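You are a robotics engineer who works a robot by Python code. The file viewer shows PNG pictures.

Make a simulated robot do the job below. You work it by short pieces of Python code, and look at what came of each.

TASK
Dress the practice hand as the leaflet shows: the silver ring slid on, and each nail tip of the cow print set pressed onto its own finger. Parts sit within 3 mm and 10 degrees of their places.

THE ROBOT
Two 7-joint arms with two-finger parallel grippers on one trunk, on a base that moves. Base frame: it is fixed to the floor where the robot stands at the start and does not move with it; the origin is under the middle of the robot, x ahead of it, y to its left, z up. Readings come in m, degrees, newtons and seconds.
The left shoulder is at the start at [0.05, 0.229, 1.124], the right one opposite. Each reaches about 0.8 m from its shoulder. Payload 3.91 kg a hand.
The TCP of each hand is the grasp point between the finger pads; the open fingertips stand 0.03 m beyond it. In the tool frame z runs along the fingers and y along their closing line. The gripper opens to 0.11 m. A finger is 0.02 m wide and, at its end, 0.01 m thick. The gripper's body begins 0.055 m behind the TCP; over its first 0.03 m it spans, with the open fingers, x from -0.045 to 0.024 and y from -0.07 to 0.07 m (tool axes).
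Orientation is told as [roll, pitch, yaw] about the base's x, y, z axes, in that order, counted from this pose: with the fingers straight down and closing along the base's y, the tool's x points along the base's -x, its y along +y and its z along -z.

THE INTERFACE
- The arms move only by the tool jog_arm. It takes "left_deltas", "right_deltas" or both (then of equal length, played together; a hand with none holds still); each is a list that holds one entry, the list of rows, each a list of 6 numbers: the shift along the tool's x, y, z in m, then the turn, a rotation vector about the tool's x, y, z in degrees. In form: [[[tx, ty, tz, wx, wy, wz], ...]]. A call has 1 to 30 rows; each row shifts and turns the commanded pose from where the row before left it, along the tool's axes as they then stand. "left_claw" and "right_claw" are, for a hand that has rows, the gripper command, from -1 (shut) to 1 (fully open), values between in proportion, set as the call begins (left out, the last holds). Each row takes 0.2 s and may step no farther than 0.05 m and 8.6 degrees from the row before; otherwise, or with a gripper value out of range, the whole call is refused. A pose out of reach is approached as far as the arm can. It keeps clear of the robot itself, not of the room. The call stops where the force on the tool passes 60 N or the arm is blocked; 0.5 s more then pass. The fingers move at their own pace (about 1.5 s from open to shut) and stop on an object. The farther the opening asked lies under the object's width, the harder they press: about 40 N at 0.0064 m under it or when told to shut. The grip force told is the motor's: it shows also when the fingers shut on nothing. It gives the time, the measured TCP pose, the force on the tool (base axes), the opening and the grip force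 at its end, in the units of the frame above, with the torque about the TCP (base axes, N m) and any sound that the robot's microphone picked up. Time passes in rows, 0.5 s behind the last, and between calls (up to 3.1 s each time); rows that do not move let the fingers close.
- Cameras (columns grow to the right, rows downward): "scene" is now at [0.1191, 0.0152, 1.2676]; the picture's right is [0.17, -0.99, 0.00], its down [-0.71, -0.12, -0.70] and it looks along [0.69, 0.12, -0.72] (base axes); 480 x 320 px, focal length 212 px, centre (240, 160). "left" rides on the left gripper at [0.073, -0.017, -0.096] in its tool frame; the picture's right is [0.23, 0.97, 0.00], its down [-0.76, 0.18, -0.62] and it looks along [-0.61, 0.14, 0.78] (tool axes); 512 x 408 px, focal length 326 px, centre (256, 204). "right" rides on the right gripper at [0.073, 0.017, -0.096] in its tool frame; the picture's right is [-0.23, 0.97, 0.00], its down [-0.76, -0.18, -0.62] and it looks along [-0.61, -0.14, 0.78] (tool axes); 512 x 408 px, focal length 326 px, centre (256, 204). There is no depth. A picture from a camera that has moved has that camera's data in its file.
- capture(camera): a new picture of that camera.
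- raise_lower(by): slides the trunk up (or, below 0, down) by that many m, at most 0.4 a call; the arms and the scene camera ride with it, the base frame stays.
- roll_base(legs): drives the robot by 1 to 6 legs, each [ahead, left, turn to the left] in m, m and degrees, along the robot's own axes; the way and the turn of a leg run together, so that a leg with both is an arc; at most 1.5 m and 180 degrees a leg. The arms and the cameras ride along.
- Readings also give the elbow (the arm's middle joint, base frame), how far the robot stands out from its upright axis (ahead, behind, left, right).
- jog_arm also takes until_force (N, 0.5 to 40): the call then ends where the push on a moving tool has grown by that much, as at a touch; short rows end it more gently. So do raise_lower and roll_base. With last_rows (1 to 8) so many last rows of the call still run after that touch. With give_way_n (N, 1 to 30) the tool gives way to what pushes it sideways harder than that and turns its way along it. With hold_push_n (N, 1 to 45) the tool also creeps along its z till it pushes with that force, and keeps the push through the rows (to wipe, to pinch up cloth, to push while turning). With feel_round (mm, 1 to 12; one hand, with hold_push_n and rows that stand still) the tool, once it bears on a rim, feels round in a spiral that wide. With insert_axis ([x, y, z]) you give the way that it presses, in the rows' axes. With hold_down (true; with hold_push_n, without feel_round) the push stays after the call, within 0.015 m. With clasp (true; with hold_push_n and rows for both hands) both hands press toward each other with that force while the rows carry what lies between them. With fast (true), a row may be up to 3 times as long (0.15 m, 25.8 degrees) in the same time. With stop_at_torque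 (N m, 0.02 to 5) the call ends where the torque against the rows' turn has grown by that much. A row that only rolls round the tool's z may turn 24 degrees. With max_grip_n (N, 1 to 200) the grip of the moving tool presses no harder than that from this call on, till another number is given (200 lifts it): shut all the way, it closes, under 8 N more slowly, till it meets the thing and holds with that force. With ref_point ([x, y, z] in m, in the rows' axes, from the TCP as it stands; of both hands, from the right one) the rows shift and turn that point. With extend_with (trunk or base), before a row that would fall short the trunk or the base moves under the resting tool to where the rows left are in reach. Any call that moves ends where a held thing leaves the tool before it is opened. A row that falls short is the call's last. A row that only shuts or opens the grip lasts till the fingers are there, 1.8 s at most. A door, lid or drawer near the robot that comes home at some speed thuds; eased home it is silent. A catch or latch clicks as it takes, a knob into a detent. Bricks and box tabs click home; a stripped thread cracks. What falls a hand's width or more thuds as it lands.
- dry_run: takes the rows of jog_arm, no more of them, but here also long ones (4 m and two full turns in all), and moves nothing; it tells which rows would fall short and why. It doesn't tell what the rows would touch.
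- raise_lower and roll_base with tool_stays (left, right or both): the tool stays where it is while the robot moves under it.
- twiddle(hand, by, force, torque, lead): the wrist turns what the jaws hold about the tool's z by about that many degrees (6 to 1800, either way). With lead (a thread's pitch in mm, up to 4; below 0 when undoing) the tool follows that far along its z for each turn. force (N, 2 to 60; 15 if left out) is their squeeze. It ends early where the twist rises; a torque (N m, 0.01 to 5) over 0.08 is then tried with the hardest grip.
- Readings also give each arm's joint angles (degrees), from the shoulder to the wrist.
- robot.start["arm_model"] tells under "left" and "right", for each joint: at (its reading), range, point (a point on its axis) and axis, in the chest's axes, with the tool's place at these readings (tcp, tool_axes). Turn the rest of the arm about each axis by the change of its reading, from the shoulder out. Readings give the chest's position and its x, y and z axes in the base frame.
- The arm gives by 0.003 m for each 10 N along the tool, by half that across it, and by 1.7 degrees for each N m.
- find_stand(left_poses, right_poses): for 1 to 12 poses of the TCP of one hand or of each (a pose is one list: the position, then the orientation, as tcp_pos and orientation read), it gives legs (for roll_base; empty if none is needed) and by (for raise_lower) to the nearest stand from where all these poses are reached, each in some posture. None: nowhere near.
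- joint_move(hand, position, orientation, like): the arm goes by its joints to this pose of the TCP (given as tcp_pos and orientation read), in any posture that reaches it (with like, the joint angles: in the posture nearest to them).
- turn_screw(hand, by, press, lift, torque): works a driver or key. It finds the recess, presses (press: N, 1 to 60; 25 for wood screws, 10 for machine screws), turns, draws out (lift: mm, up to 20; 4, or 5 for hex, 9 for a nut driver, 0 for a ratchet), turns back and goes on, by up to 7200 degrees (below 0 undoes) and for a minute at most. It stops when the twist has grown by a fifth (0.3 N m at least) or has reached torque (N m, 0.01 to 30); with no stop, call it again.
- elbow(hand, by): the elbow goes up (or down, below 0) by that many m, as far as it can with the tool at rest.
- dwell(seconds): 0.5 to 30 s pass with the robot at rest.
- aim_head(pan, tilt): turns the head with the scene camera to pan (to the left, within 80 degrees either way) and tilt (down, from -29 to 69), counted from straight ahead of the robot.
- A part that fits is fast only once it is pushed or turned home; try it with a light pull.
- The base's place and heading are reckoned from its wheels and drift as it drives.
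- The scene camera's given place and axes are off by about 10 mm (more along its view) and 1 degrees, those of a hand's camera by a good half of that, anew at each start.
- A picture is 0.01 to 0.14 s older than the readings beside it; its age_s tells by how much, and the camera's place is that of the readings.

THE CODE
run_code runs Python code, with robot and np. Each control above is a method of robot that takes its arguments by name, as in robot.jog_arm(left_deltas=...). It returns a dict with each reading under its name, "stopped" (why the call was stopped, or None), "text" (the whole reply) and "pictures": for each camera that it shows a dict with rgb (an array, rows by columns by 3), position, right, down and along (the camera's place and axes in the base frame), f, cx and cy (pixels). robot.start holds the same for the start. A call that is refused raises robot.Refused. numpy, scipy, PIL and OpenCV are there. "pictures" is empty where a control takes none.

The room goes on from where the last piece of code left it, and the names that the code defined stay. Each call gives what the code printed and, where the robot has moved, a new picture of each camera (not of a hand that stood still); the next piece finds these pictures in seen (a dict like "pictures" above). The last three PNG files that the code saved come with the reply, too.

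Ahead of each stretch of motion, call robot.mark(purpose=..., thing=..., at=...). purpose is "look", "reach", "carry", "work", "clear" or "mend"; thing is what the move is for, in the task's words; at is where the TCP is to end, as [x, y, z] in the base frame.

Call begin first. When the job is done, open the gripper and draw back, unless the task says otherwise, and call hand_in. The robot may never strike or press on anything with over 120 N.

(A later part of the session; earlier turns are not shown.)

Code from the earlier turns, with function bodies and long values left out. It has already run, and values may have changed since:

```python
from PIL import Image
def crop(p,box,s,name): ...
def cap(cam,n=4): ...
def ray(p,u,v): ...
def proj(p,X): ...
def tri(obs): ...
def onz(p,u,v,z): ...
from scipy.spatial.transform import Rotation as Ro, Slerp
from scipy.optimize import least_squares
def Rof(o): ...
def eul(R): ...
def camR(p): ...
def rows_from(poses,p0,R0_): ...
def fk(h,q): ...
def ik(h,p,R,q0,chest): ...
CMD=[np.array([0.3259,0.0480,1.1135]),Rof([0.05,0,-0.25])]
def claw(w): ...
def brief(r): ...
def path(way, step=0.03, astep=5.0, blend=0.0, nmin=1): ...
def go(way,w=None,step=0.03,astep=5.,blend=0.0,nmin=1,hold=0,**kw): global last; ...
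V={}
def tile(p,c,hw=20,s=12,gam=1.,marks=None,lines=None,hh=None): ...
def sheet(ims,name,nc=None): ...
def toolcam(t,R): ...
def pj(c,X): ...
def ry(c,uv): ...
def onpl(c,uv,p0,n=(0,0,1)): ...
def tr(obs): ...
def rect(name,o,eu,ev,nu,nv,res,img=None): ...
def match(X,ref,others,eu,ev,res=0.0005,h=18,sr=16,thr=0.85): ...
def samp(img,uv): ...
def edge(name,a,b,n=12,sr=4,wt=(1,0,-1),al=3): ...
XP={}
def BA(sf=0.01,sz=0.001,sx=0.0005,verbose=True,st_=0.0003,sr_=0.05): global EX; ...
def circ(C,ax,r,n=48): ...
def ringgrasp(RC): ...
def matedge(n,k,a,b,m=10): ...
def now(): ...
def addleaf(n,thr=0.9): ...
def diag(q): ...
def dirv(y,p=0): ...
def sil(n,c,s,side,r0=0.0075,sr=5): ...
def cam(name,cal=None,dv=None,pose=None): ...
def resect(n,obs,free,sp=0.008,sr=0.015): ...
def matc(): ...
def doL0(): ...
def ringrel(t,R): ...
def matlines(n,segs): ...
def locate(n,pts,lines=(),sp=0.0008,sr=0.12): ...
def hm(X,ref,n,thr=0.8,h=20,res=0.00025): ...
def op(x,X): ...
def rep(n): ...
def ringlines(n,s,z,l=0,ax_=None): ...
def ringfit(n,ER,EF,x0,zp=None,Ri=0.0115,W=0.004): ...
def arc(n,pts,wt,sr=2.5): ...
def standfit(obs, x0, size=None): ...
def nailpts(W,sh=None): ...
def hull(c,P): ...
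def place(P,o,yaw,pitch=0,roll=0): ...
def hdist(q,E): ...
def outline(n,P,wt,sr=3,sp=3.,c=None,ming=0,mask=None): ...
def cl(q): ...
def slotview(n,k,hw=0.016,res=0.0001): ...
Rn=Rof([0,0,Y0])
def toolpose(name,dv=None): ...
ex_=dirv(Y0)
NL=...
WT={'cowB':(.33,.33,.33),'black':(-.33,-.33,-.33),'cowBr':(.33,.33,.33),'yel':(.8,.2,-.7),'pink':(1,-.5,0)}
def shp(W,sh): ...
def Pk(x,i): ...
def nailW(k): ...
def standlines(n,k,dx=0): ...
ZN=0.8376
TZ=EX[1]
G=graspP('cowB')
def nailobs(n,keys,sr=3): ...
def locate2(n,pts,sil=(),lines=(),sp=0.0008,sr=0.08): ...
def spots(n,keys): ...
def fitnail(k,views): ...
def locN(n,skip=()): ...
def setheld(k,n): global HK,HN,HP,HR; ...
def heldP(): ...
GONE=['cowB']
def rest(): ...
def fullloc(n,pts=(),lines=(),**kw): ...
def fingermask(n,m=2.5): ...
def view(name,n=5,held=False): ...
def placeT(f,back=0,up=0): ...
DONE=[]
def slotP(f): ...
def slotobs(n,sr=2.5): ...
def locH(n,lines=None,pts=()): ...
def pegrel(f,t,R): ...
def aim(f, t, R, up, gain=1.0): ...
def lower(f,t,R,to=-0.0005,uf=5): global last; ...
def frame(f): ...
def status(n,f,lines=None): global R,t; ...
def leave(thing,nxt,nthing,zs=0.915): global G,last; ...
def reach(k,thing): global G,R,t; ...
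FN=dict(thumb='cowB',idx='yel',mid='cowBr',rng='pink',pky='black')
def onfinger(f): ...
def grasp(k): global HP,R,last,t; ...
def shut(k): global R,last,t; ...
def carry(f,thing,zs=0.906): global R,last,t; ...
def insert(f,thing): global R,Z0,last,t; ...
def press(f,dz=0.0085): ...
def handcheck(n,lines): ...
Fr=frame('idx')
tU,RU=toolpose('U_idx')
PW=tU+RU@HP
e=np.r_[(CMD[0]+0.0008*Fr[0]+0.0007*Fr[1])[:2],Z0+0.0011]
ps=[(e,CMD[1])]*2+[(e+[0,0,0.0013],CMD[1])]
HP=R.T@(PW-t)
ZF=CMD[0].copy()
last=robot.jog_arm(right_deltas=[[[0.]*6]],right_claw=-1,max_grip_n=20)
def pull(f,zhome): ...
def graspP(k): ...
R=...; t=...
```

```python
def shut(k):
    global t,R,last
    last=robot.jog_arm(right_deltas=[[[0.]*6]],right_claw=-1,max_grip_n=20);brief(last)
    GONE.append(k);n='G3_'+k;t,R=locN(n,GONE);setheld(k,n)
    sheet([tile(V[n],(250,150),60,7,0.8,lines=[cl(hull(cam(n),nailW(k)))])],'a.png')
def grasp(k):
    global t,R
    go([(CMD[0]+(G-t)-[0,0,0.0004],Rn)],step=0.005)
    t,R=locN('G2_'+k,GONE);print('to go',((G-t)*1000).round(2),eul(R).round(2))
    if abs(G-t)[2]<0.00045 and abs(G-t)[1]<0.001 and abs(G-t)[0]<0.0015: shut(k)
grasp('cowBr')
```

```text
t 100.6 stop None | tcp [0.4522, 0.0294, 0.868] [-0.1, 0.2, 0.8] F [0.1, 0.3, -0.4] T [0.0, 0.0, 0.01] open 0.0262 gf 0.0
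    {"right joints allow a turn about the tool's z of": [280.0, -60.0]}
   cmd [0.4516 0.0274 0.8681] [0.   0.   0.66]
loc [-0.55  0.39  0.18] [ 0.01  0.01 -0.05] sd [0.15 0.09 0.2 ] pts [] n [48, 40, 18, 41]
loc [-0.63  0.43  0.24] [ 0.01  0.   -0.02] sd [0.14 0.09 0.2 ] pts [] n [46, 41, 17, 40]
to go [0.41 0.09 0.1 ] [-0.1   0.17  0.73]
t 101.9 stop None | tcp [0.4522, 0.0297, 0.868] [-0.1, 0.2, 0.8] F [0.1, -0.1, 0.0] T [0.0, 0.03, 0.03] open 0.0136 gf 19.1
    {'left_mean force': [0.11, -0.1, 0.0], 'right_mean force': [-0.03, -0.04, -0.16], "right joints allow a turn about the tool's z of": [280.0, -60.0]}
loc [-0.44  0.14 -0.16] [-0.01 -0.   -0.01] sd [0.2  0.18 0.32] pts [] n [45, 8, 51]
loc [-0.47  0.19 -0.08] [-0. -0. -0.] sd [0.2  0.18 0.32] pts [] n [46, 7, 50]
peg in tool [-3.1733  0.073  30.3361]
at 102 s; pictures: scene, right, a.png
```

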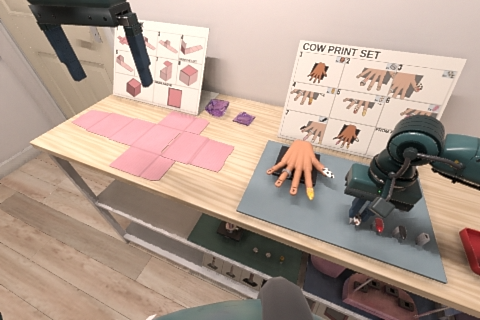

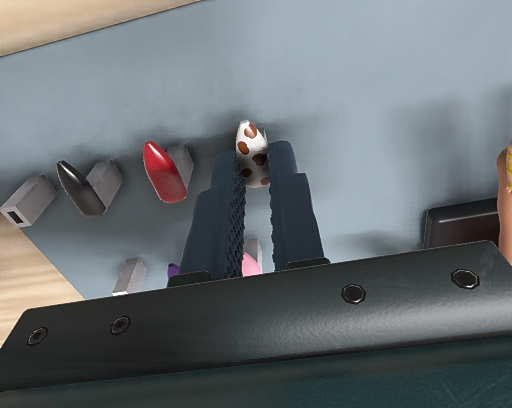

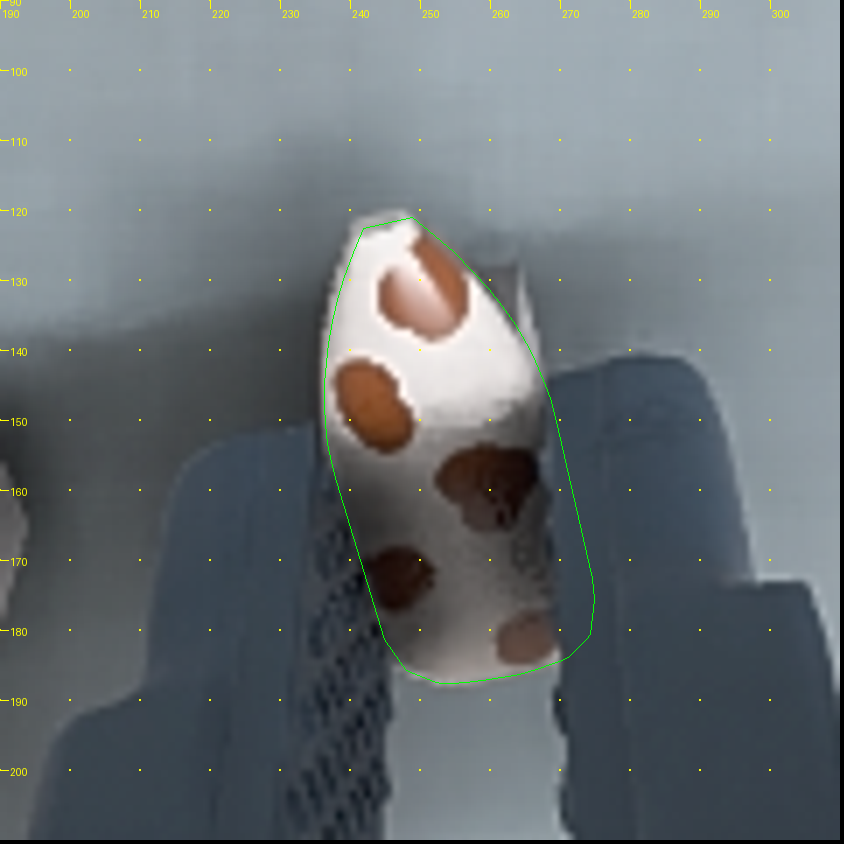

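```python
SEAT={}
def seat(f,n):
    k=FN[f];P=onfinger(f);E=outline(n,P,WT[k],ming=10,mask=fingermask(n))
    s=least_squares(lambda x:hdist(pj(cam(n),P+np.r_[x,0]),E)/.3,[0,0.],x_scale=1e-3,loss='soft_l1');SEAT[f]=P+np.r_[s.x,0];print('seat',f,s.x*1000,len(E))
seat('idx','D_idx')
def locH(n,lines=None,pts=()):
    import io,contextlib
    for it in range(3):
        so=slotobs(n,3.5 if it==0 else 2.5);ex=[(P,outline(n,P,WT[FN[f]],ming=10,mask=fingermask(n))) for f,P in SEAT.items()]
        with contextlib.redirect_stdout(io.StringIO()) if it<2 else contextlib.nullcontext():
            t,R=locate2(n,list(pts),so+[(P,E[::2]) for P,E in ex if len(E)>6]+[(P,E[::3]) for P,E in nailobs(n,rest())],matlines(n,lines) if lines else ())
    print('slot rms',[float(np.sqrt((hdist(pj(cam(n),P),E)**2).mean()).round(2)) for P,E in so]);return t,R
def carry(f,thing,zs=0.907):
    global last,t,R
    t2,R2_=toolpose('G2_'+HK);h=R2_.T@(np.r_[NL[HK][:2]/1000,ZN]-t2);HP[:]=[(HP[0]+h[0])/2+0.0002,-0.0002,0.3*HP[2]+0.7*h[2]];print(HP)
    c0=CMD[0].copy();e,Re=placeT(f,0,0.0065);e=e+[0.0005,-0.0005,0];robot.mark(purpose='carry',thing=thing,at=e.tolist())
    ps=[(c0+[0,0,d/1000],CMD[1]) for d in (1,3.5,8,16)];keep=list(CMD);CMD[0]=ps[-1][0]
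    sl=Slerp([0,1],Ro.from_matrix([CMD[1],Re]))
    ps+=path([(np.r_[(c0*.9+e*.1)[:2],zs-0.004],sl(.1).as_matrix()),(np.r_[(c0*.08+e*.92)[:2],zs],Re),(e+[0,0,0.002],Re)],step=0.026,astep=5,blend=0.8)+[(e,Re)]
    last=robot.jog_arm(right_deltas=[rows_from(ps,*keep)]);brief(last);CMD[0],CMD[1]=ps[-1]
    status('C_'+f,f)
carry('mid','brown cow print nail tip')
```

```text
seat idx [-0.0748  0.1242] 52
[-0.003  -0.0002  0.0306]
t 105.6 stop None | tcp [0.4501, 0.1759, 0.8945] [-0.1, 0.2, 0.8] F [1.0, -0.8, -0.5] T [-0.02, 0.01, 0.0] open 0.0137 gf 19.1
    {"right joints allow a turn about the tool's z of": [270.0, -70.0]}
F(along,lat,up) [ 1.  -0.8 -0.5] T [-0.02  0.01  0.  ]
loc [ 1.    1.16 -0.78] [ 0.01 -0.   -0.14] sd [0.17 0.09 0.18] pts [] n [42, 42, 14, 12, 4]
slot rms [0.13, 0.11]
peg-slot along,lat,up [0.82 0.02 6.87] ang [ 0.02  0.01 -0.14]
at 106 s; pictures: scene, right, a.png
```

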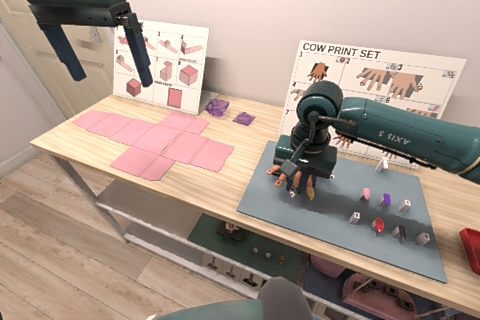

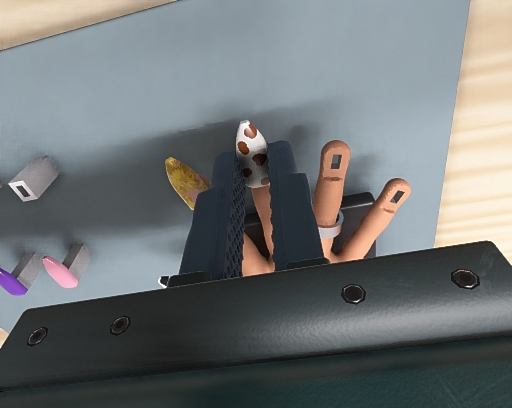

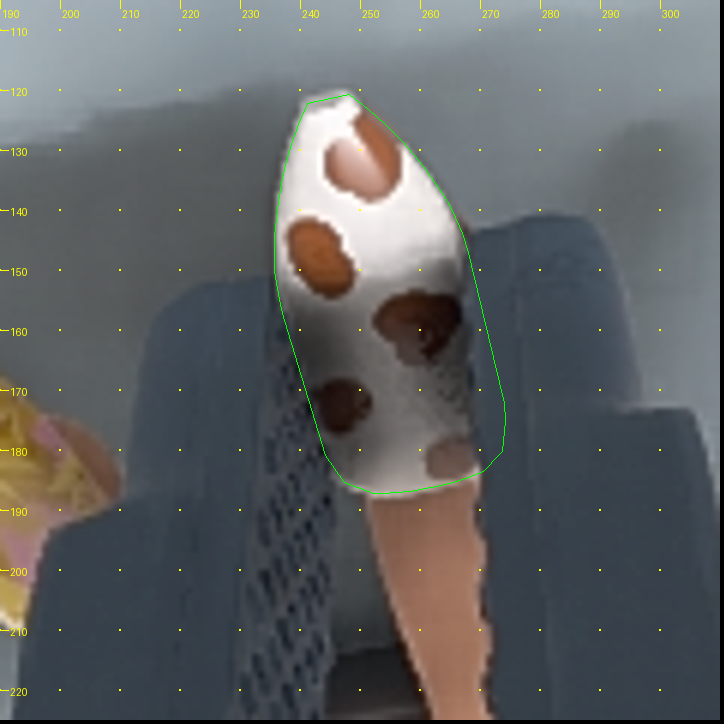

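```python
def insert(f,thing):
    global t,R,last,Z0
    e,Re=aim(f,t,R,0.0);e[:2]=CMD[0][:2]+(e-CMD[0])[:2]*0.9;Z0=e[2];c0=CMD[0].copy()
    robot.mark(purpose='work',thing=thing,at=placeT(f)[0].tolist())
    ps=[(np.r_[e[:2],c0[2]+(Z0-c0[2])*u],CMD[1]) for u in (0.08,0.2,0.38,0.6,0.82,1,1,1)]
    last=robot.jog_arm(right_deltas=[rows_from(ps,*CMD)]);brief(last);CMD[0]=ps[-1][0];status('B_'+f,f)
    return (t+R@HP-XP[f])[2]<0.0033
insert('mid','brown cow print nail tip')
```

```text
t 107.3 stop None | tcp [0.4505, 0.1755, 0.8904] [-0.1, 0.1, 0.8] F [-0.6, -0.2, 4.1] T [-0.02, 0.0, 0.01] open 0.0137 gf 19.4
    {'left_mean force': [-0.39, -0.44, -0.17], 'right_mean force': [-0.71, -0.77, 4.45], "right joints allow a turn about the tool's z of": [270.0, -70.0]}
F(along,lat,up) [-0.7 -0.8  4.4] T [-0.02  0.    0.01]
loc [-0.03  0.96 -0.62] [-0.   -0.01 -0.1 ] sd [0.17 0.09 0.17] pts [] n [42, 42, 13, 10, 3]
slot rms [0.18, 0.14]
peg-slot along,lat,up [0.39 0.18 2.21] ang [ 0.05 -0.09 -0.12]
at 107 s; pictures: scene, right, a.png
```

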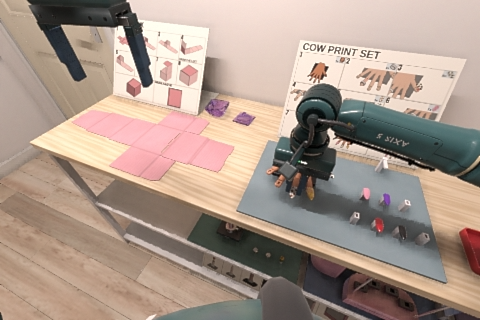

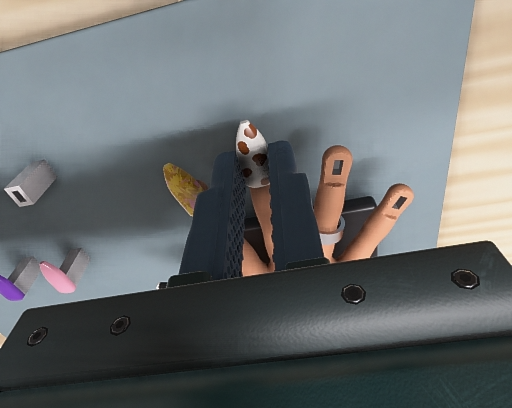

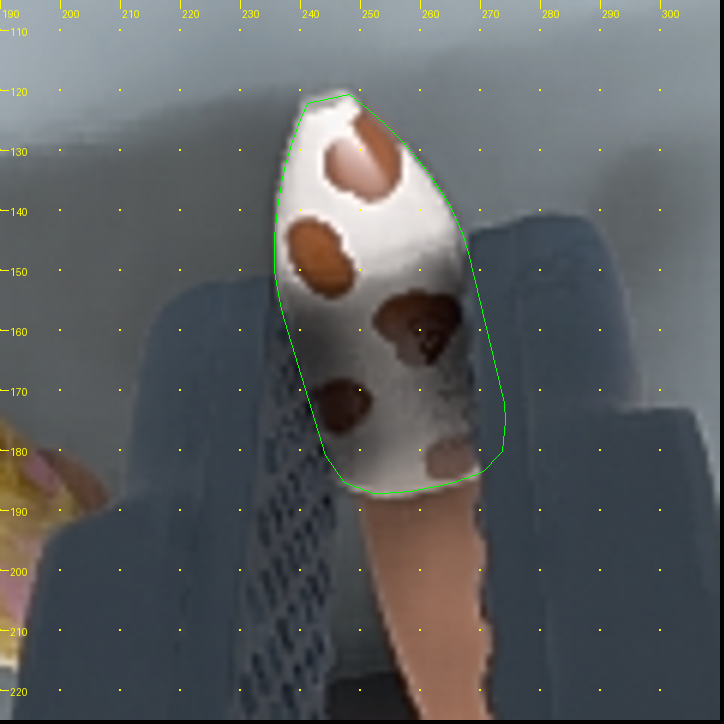

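```python
def press(f,dz=0.0046):
    Fm=np.array(last['right_mean force']);sh=np.clip(Fm*[1,1,0]*0.0003,-0.0008,0.0008)+[-0.0001,-0.0004,0]
    go([(np.r_[(CMD[0]+sh)[:2],Z0-dz],CMD[1])],step=0.0016,hold=3);status('P_'+f,f)
    return last.get('heard')=='snap'
ok=press('mid') and pull('mid',Z0);print(ok)
```

```text
t 109.0 stop None | tcp [0.4491, 0.1764, 0.8884] [-0.3, 0.0, 0.8] F [-0.8, -1.9, 8.5] T [0.08, -0.03, 0.03] open 0.0137 gf 19.8
    {'left_mean force': [-0.03, 0.02, 0.06], 'right_mean force': [0.13, 0.78, 8.4], "right joints allow a turn about the tool's z of": [270.0, -70.0], 'heard': 'snap'}
   cmd [0.4497 0.174  0.8824] [-0.09  0.17  0.79]
F(along,lat,up) [0.1 0.8 8.4] T [ 0.08 -0.03  0.03]
loc [ 1.66  0.91 -0.93] [-0.   -0.01 -0.11] sd [0.17 0.09 0.17] pts [] n [42, 42, 13, 9, 2]
slot rms [0.12, 0.16]
peg-slot along,lat,up [ 0.16  0.09 -0.55] ang [-0.23 -0.2  -0.12]
t 110.0 stop None | tcp [0.4492, 0.1764, 0.8885] [-0.4, 0.3, 0.9] F [-0.7, -0.1, -2.8] T [0.01, 0.0, -0.01] open 0.0137 gf 19.5
    {'left_mean force': [-0.15, 0.0, 0.31], 'right_mean force': [0.05, 0.14, -2.12], "right joints allow a turn about the tool's z of": [270.0, -70.0]}
   cmd [0.4501 0.1745 0.8887] [-0.09  0.17  0.79]
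F(along,lat,up) [ 0.1  0.1 -2.1] T [ 0.01 -0.   -0.01]
loc [ 0.83  1.5  -1.06] [-0.01 -0.01 -0.17] sd [0.17 0.09 0.18] pts [] n [42, 42, 13, 9, 2]
slot rms [0.1, 0.15]
peg-slot along,lat,up [ 0.1   0.06 -0.47] ang [-0.35  0.06 -0.11]
True
at 110 s; pictures: scene, a.png
```

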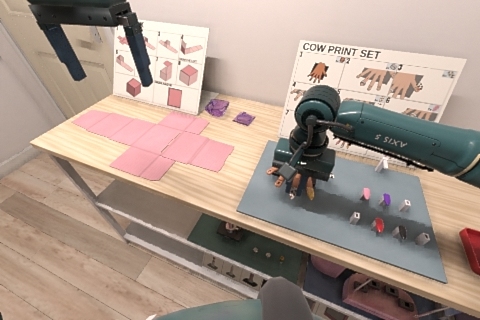

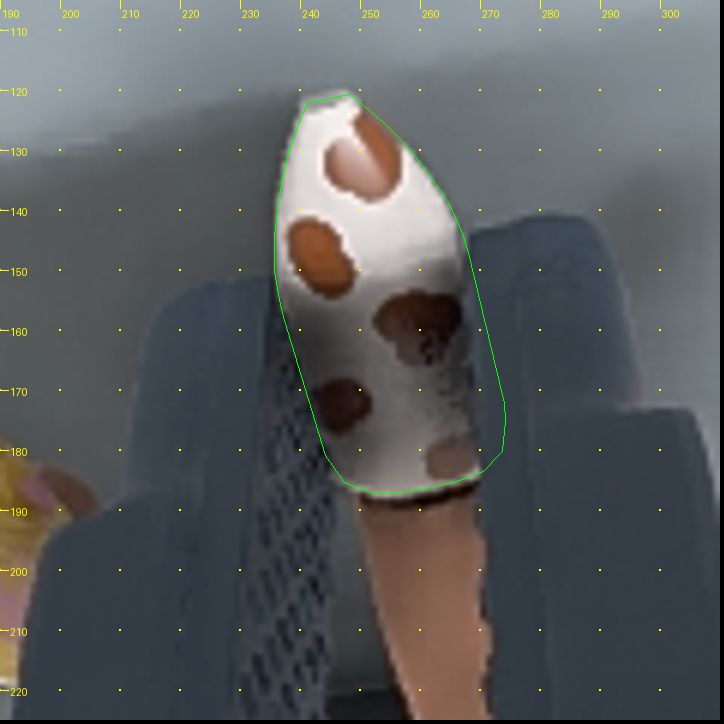

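```python
leave('brown cow print nail tip','pink','');DONE.append('mid')
n='D_mid';view(n);t,R=locH(n);seat('mid',n)
sheet([tile(V[n],(256,150),50,6,lines=[cl(hull(cam(n),onfinger('mid')))])],'b.png')
reach('pink','pink nail tip');grasp('pink')
```

```text
t 112.2 stop None | tcp [0.4495, 0.1764, 0.9044] [-0.4, 0.3, 0.9] F [0.3, 0.0, -0.7] T [0.0, -0.03, 0.0] open 0.0255 gf 0.0
    {"right joints allow a turn about the tool's z of": [270.0, -70.0]}
loc [ 0.45  0.59 -0.13] [-0.04 -0.01 -0.2 ] sd [0.17 0.11 0.2 ] pts [] n [42, 42, 10, 11, 10]
slot rms [0.12, 0.2]
seat mid [0.0229 0.1283] 51
t 114.4 stop None | tcp [0.5303, 0.0079, 0.8755] [-0.4, 0.3, 0.9] F [0.1, 0.6, 0.1] T [0.0, 0.01, -0.02] open 0.0255 gf 0.0
    {"right joints allow a turn about the tool's z of": [300.0, -50.0]}
   cmd [0.5318 0.0067 0.8764] [0.   0.   0.66]
loc [-0.29  0.6   0.13] [ 0.04 -0.07 -0.14] sd [0.12 0.1  0.2 ] pts [] n [39, 47, 19, 40]
loc [-0.34  0.66  0.23] [ 0.04 -0.08 -0.18] sd [0.14 0.1  0.2 ] pts [] n [41, 47, 20, 41]
to go [ 1.72 -0.57 -7.35] [-0.4   0.21  0.68]
t 115.1 stop None | tcp [0.5337, 0.0075, 0.8673] [-0.4, 0.3, 0.9] F [0.0, 0.8, -0.4] T [0.01, 0.0, 0.01] open 0.0255 gf 0.1
    {"right joints allow a turn about the tool's z of": [300.0, -50.0]}
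   cmd [0.5335 0.0061 0.8686] [0.   0.   0.66]
loc [-0.56 -0.04  0.58] [ 0.   -0.05 -0.1 ] sd [0.09 0.09 0.18] pts [] n [31, 42, 16, 42]
loc [-0.78  0.    0.83] [ 0.02 -0.05 -0.16] sd [0.11 0.09 0.18] pts [] n [37, 43, 16, 42]
to go [-0.43  0.99 -0.08] [-0.4   0.21  0.68]
t 116.4 stop None | tcp [0.5336, 0.0089, 0.8674] [0.0, 0.0, 1.0] F [-0.9, 2.4, -0.2] T [0.07, 0.04, 0.05] open 0.013 gf 19.9
    {'left_mean force': [-0.11, 0.05, 0.0], 'right_mean force': [-0.12, 1.33, 0.01], "right joints allow a turn about the tool's z of": [300.0, -50.0]}
loc [-0.49 -0.5   0.23] [ 0.01 -0.07 -0.2 ] sd [0.11 0.15 0.3 ] pts [] n [26, 16, 50]
loc [-0.8 -0.4  0.5] [ 0.02 -0.1  -0.22] sd [0.14 0.15 0.3 ] pts [] n [34, 16, 52]
peg in tool [-2.2007  0.2405 30.8644]
at 116 s; pictures: scene, right, b.png, a.png
```

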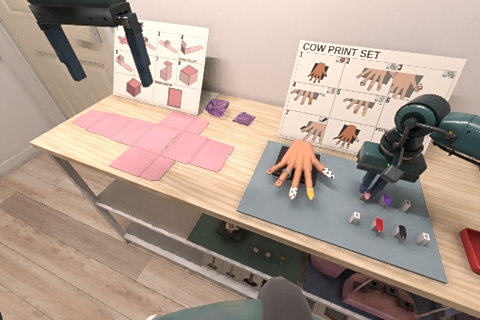

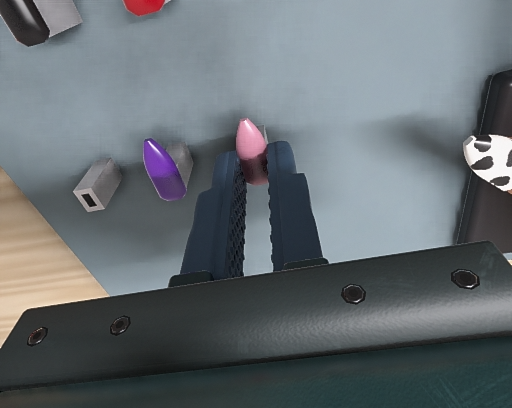

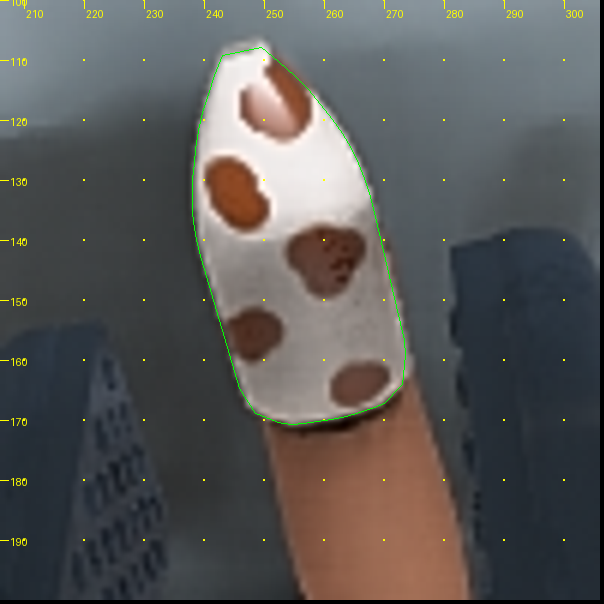

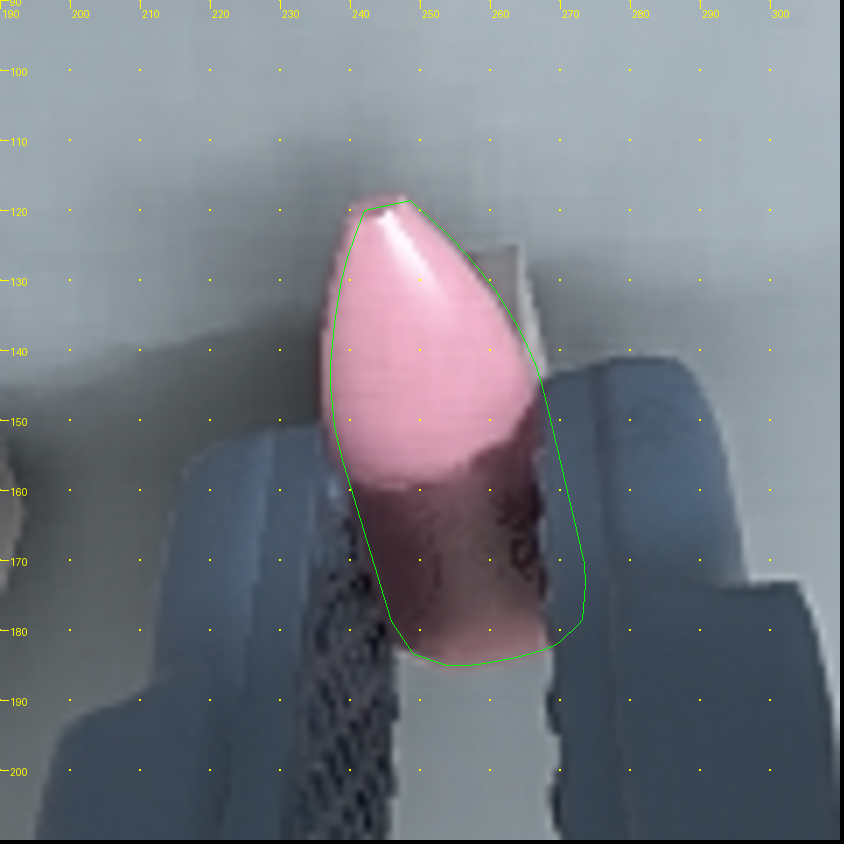

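```python
carry('rng','pink nail tip',zs=0.914)
```

```text
[-0.0021 -0.0002  0.0308]
t 120.1 stop None | tcp [0.4597, 0.2159, 0.8936] [-0.3, -0.1, -13.0] F [1.3, 0.0, -0.4] T [-0.02, 0.03, -0.01] open 0.013 gf 19.4
    {"right joints allow a turn about the tool's z of": [260.0, -90.0]}
F(along,lat,up) [ 1.3  0.3 -0.4] T [-0.03  0.02 -0.01]
loc [ 0.68  0.64 -0.66] [ 0.05 -0.03 -0.11] sd [0.17 0.12 0.19] pts [] n [42, 23, 23]
slot rms [0.12]
peg-slot along,lat,up [-1.15  0.9   5.23] ang [-0.25 -0.06  0.17]
at 120 s; pictures: scene, right, a.png
```

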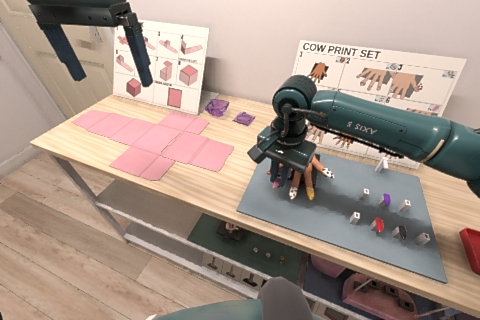

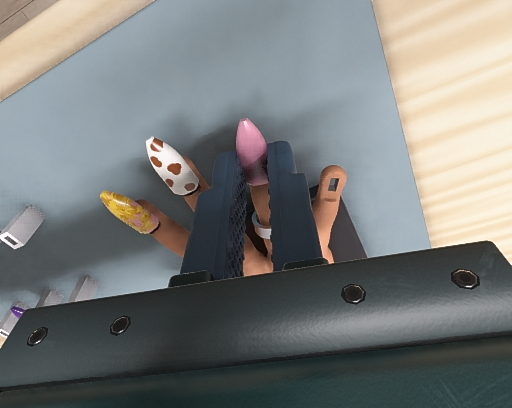

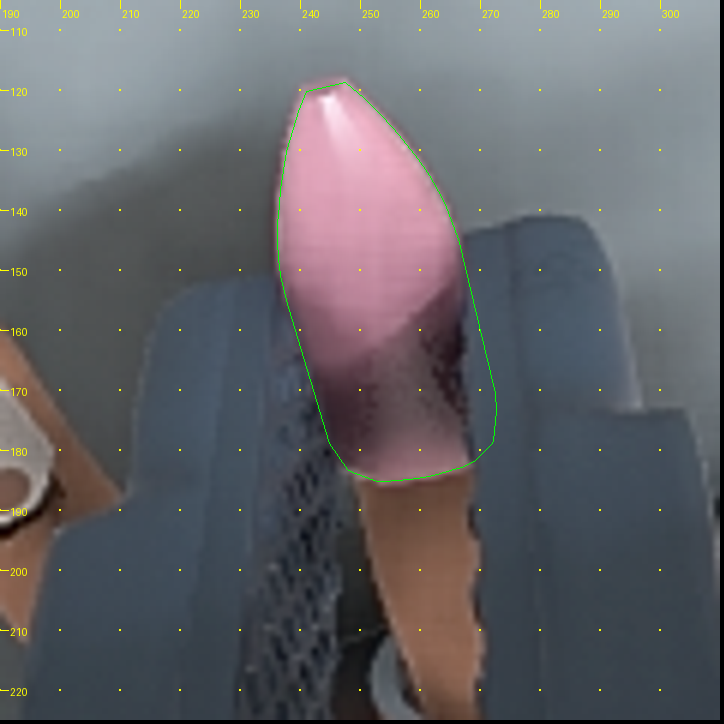

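```python
e,Re=aim('rng',t,R,0.005,0.85)
go([(e,CMD[1])],step=0.002);status('A_rng','rng')
d=frame('rng')@(t+R@HP-XP['rng'])
if np.abs(d[:2]).max()<0.0009: print(insert('rng','pink nail tip'))
```

```text
t 120.5 stop None | tcp [0.4605, 0.2156, 0.893] [-0.2, 0.0, -13.0] F [0.9, 0.2, -1.0] T [-0.02, -0.04, 0.0] open 0.013 gf 19.8
    {"right joints allow a turn about the tool's z of": [260.0, -90.0]}
   cmd [0.4619 0.2126 0.894 ] [ -0.02  -0.06 -13.18]
F(along,lat,up) [ 0.8  0.4 -1. ] T [-0.01 -0.04  0.  ]
loc [ 1.42  0.56 -0.26] [ 0.   -0.01  0.01] sd [0.17 0.11 0.19] pts [] n [42, 23, 23]
slot rms [0.16]
peg-slot along,lat,up [ 0.63 -0.16  5.12] ang [-0.23  0.    0.22]
t 122.2 stop None | tcp [0.4612, 0.2147, 0.8903] [-0.3, 0.1, -13.0] F [-2.4, 0.6, 6.3] T [0.02, 0.04, 0.02] open 0.013 gf 19.1
    {'left_mean force': [0.11, 0.09, 0.16], 'right_mean force': [-2.5, 0.35, 6.48], "right joints allow a turn about the tool's z of": [260.0, -80.0]}
F(along,lat,up) [-2.5 -0.2  6.5] T [0.01 0.04 0.02]
loc [ 1.25  1.01 -0.42] [-0.   -0.    0.02] sd [0.17 0.11 0.18] pts [] n [42, 23, 23]
slot rms [0.15]
peg-slot along,lat,up [ 1.33 -0.16  2.32] ang [-0.21  0.11  0.25]
True
at 122 s; pictures: scene, a.png
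```

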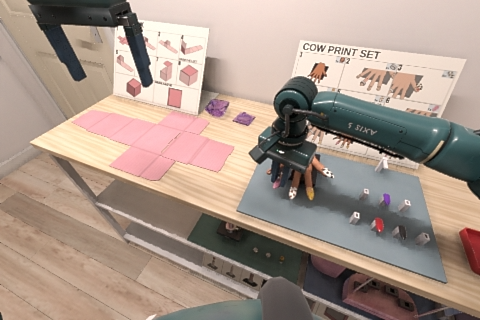

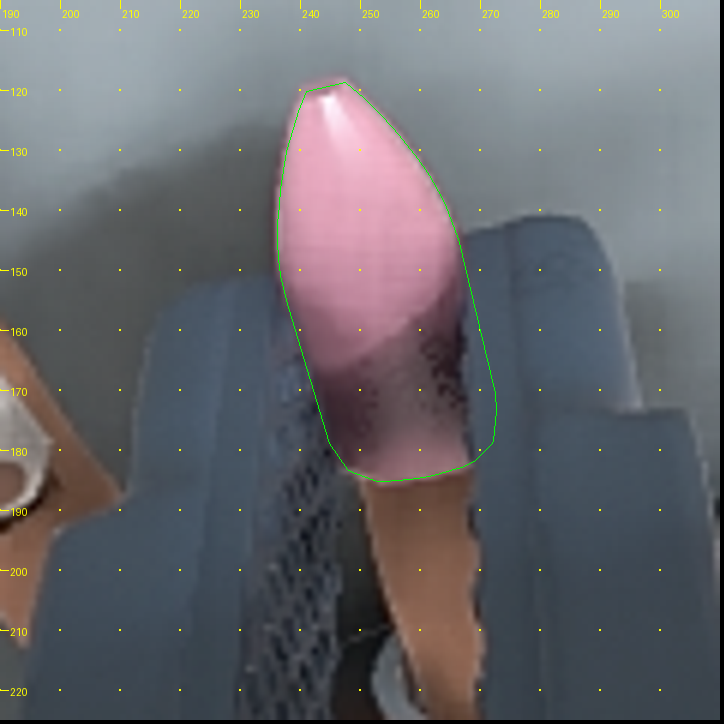

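```python
Fr=frame('rng');c0=CMD[0].copy()
go([(c0+[0,0,0.0015]-0.0018*Fr[0],CMD[1])],step=0.0012,hold=2);status('B2_rng','rng')
```

```text
t 123.3 stop None | tcp [0.4608, 0.2147, 0.8903] [-0.1, -0.1, -12.9] F [0.9, 1.2, 2.6] T [0.06, -0.02, 0.02] open 0.013 gf 19.8
    {'left_mean force': [-0.35, 0.14, 0.36], 'right_mean force': [1.32, 1.29, 2.64], "right joints allow a turn about the tool's z of": [260.0, -90.0]}
   cmd [0.4596 0.2132 0.8904] [ -0.02  -0.06 -13.18]
F(along,lat,up) [1.  1.6 2.6] T [ 0.06 -0.01  0.02]
loc [ 1.2   0.28 -0.25] [ 0.01 -0.01 -0.01] sd [0.17 0.1  0.18] pts [] n [42, 24, 23]
slot rms [0.16]
peg-slot along,lat,up [ 1.16 -0.2   2.34] ang [-0.1  -0.14  0.27]
at 123 s; pictures: scene, a.png
```

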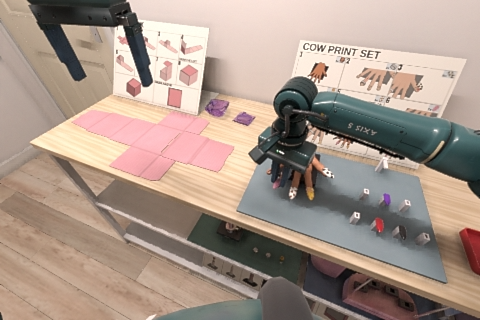

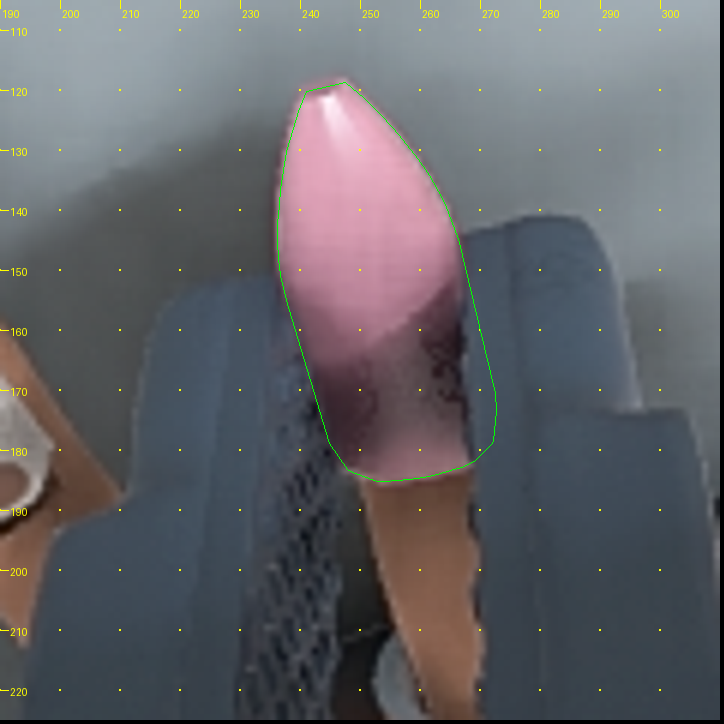

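```python
c0=CMD[0].copy()
go([(c0+[0,0,0.0015]-0.0008*Fr[0]+0.0003*Fr[1],CMD[1])],step=0.0012,hold=3);status('B3_rng','rng')
n='B3_rng'
sheet([tile(V[n],(230,185),140,5,0.8,hh=80,lines=[cl(hull(cam(n),P)) for P in SEAT.values()]+[cl(pj(cam(n),slotP(f))) for f in ['pky','rng']]+ringlines(n,43.1,-1.55)[::2])],'b.png')
```

```text
t 124.4 stop None | tcp [0.4594, 0.2152, 0.8915] [-0.2, 0.0, -12.9] F [1.6, 1.9, 0.8] T [0.05, -0.04, 0.0] open 0.013 gf 19.2
    {'left_mean force': [-0.21, 0.05, -0.05], 'right_mean force': [1.44, 1.21, 0.29], "right joints allow a turn about the tool's z of": [260.0, -90.0]}
   cmd [0.4589 0.2136 0.8919] [ -0.02  -0.06 -13.18]
F(along,lat,up) [1.1 1.5 0.3] T [ 0.06 -0.03  0.  ]
loc [ 0.23  0.88 -0.85] [ 0.02 -0.01 -0.02] sd [0.18 0.11 0.19] pts [] n [42, 22, 21]
slot rms [0.16]
peg-slot along,lat,up [-0.98 -0.2   3.41] ang [-0.19  0.01  0.28]
at 124 s; pictures: scene, a.png, b.png
```

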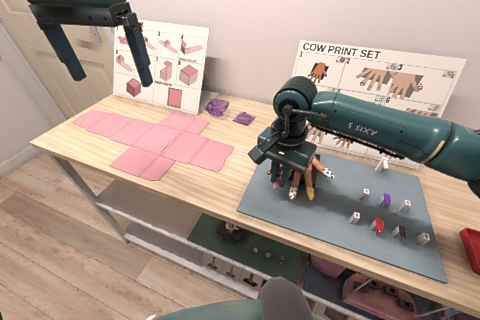

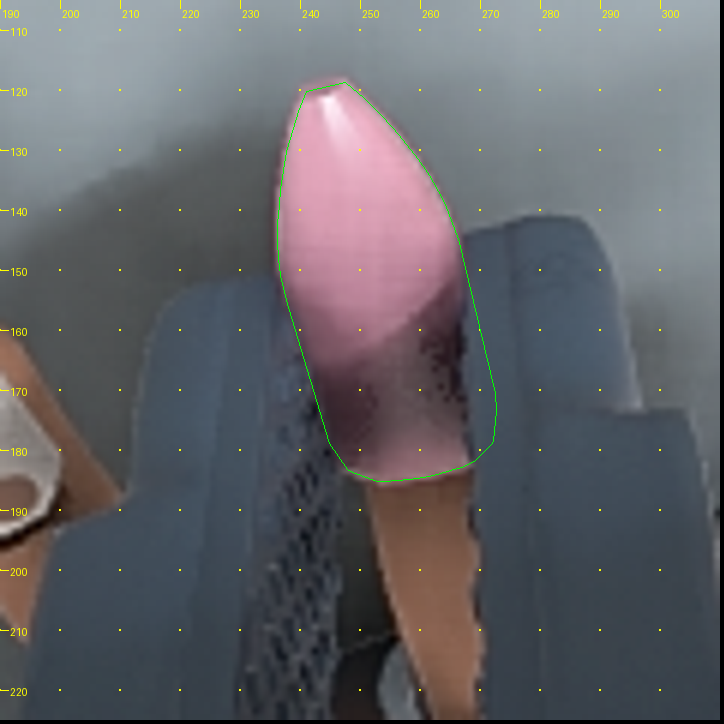

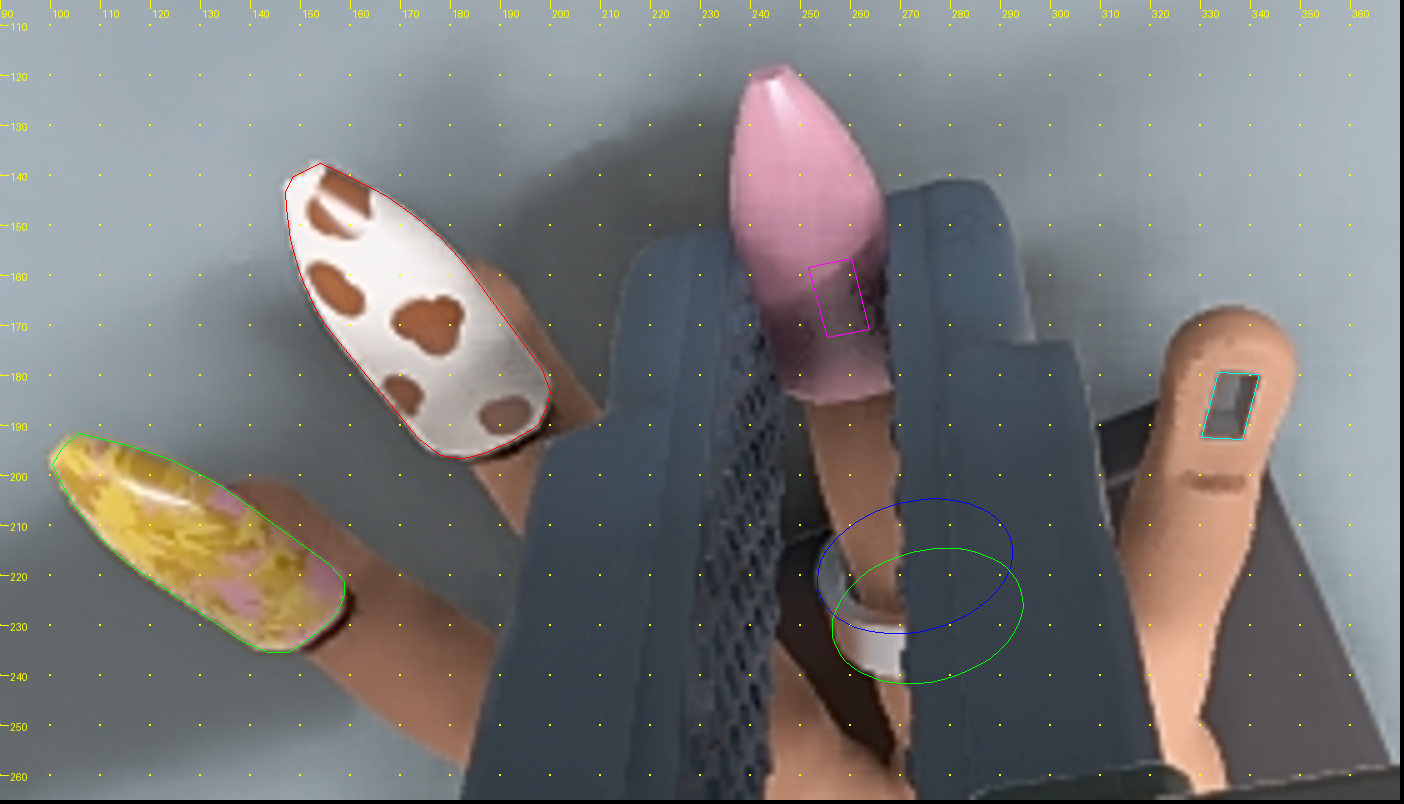

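```python
c0=CMD[0]+0.0011*Fr[0]+0.0006*Fr[1];Z0=c0[2]-0.0036;print(Z0)
robot.mark(purpose='work',thing='pink nail tip',at=placeT('rng')[0].tolist())
go([(c0-[0,0,0.0008],CMD[1]),(np.r_[c0[:2]+[-0.0003,-0.0003],Z0-0.0046],CMD[1])],step=0.0018,hold=3);status('P_rng','rng')
ok=last.get('heard')=='snap' and pull('rng',Z0);print(ok)
```

```text
0.8883180433467592
t 126.3 stop None | tcp [0.4597, 0.2155, 0.8871] [-0.1, -0.2, -12.9] F [2.2, 0.2, 7.8] T [-0.02, -0.08, 0.02] open 0.013 gf 19.6
    {'left_mean force': [0.05, 0.09, -0.12], 'right_mean force': [1.7, -0.72, 7.83], "right joints allow a turn about the tool's z of": [260.0, -90.0], 'heard': 'snap'}
   cmd [0.4598 0.2137 0.8837] [ -0.02  -0.06 -13.18]
F(along,lat,up) [ 1.8 -0.3  7.8] T [-0.   -0.08  0.02]
loc [ 1.33  0.64 -0.4 ] [ 0.02 -0.02 -0.05] sd [0.17 0.11 0.17] pts [] n [42, 22, 21]
slot rms [0.16]
peg-slot along,lat,up [-0.02 -0.16 -1.22] ang [-0.1  -0.19  0.26]
t 127.4 stop None | tcp [0.4599, 0.2157, 0.8872] [-0.3, 0.0, -12.9] F [0.8, -1.3, -4.0] T [-0.04, -0.04, 0.01] open 0.013 gf 19.8
    {'left_mean force': [-0.25, 0.58, 0.13], 'right_mean force': [0.84, -1.68, -4.11], "right joints allow a turn about the tool's z of": [260.0, -90.0]}
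   cmd [0.4603 0.2141 0.89  ] [ -0.02  -0.06 -13.18]
F(along,lat,up) [ 1.2 -1.4 -4.1] T [-0.03 -0.05  0.01]
loc [ 1.25  0.64 -1.33] [ 0.   -0.02 -0.04] sd [0.17 0.1  0.18] pts [] n [42, 22, 22]
slot rms [0.16]
peg-slot along,lat,up [-0.1  -0.14 -1.13] ang [-0.39  0.01  0.28]
True
at 127 s; pictures: scene, right, a.png
```

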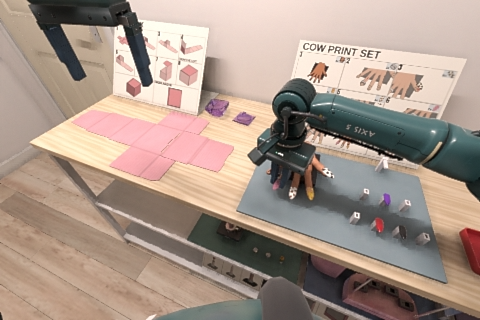

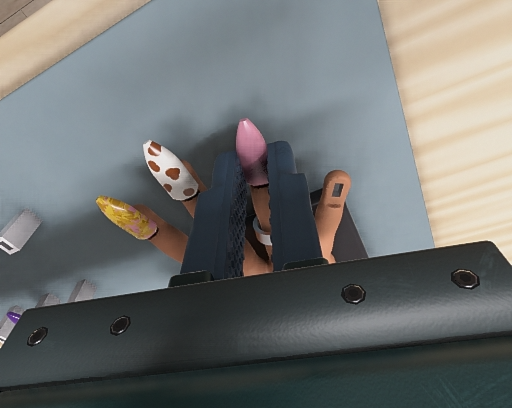

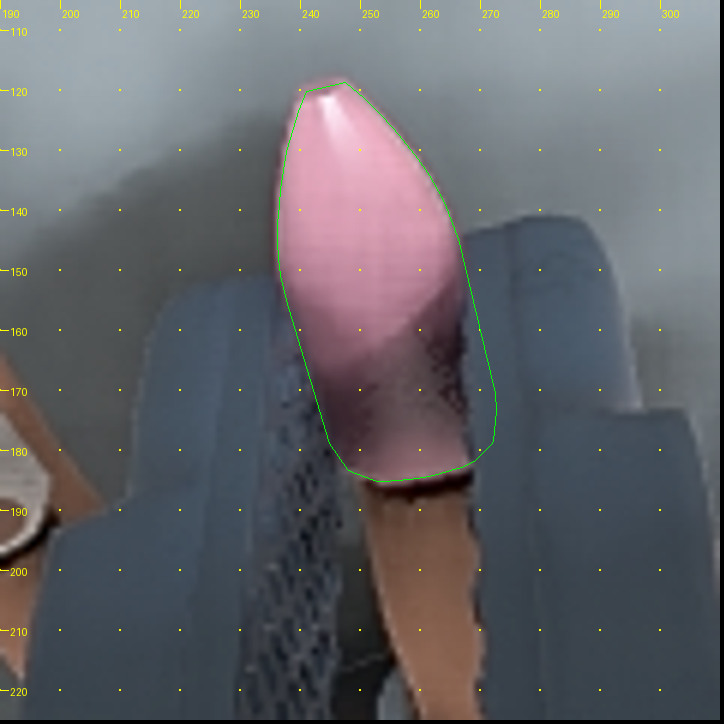

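```python
leave('pink nail tip','black','');DONE.append('rng')
n='D_rng';view(n);t,R=locH(n);seat('rng',n)
sheet([tile(V[n],(256,175),80,5,lines=[cl(hull(cam(n),onfinger('rng')))])],'b.png')
G=graspP('black');robot.mark(purpose='reach',thing='black nail tip',at=G.tolist())
go([(np.array([0.458,0.125,0.925]),Rof([0,0,-7]))],step=0.028)
view('W1');t,R=locH('W1')
Image.fromarray(V['W1']['rgb'][:300][::-1,::-1]).resize((1536,900),Image.LANCZOS).save('c.png')
reach('black','black nail tip');grasp('black')
```

```text
t 129.5 stop None | tcp [0.459, 0.2157, 0.9044] [-0.4, 0.0, -12.9] F [0.4, 0.3, -0.3] T [-0.03, 0.0, 0.02] open 0.0259 gf 0.0
    {"right joints allow a turn about the tool's z of": [260.0, -90.0]}
loc [ 1.59  1.71 -0.03] [ 0.   -0.01  0.  ] sd [0.3  0.32 0.51] pts [] n [20, 19]
slot rms []
seat rng [-0.6082  0.0951] 52
t 130.8 stop None | tcp [0.4575, 0.1268, 0.9256] [-0.2, -0.1, -6.8] F [-0.4, 0.6, 0.2] T [0.0, 0.02, -0.04] open 0.0259 gf 0.1
    {"right joints allow a turn about the tool's z of": [260.0, -80.0]}
   cmd [0.458 0.125 0.925] [ 0.  0. -7.]
loc [ 0.89 -0.18 -0.58] [ 0.1  -0.01 -0.15] sd [0.15 0.12 0.13] pts [] n [42, 19, 26, 30, 8, 15, 11]
slot rms [0.14]
t 133.1 stop None | tcp [0.4532, -0.0602, 0.8755] [-0.2, -0.2, 0.9] F [0.2, -0.1, -0.8] T [0.02, 0.01, -0.02] open 0.0259 gf 0.1
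    {"right joints allow a turn about the tool's z of": [290.0, -50.0]}
   cmd [ 0.4524 -0.0624  0.8764] [0.   0.   0.66]
loc [-0.34 -0.28 -0.16] [ 0.01  0.   -0.02] sd [0.16 0.07 0.24] pts [] n [51, 57]
loc [-0.36 -0.29 -0.14] [ 0.01  0.   -0.03] sd [0.16 0.07 0.24] pts [] n [51, 57]
to go [-0.37  0.4  -7.96] [-0.17 -0.22  0.85]
t 134.0 stop None | tcp [0.4541, -0.06, 0.8695] [-0.2, -0.3, 0.7] F [0.1, 0.2, 0.3] T [0.0, 0.05, 0.02] open 0.0259 gf 0.0
    {"right joints allow a turn about the tool's z of": [290.0, -50.0]}
   cmd [ 0.452 -0.062  0.868] [0.   0.   0.66]
loc [-0.69  0.61 -0.73] [0.01 0.   0.01] sd [0.15 0.06 0.23] pts [] n [43, 58]
loc [-1.04  0.74 -0.84] [ 0.01 -0.   -0.01] sd [0.15 0.06 0.22] pts [] n [53, 59]
to go [ 0.4  -1.47  0.5 ] [-0.21 -0.29  0.69]
at 134 s; pictures: scene, right, b.png, c.png
```

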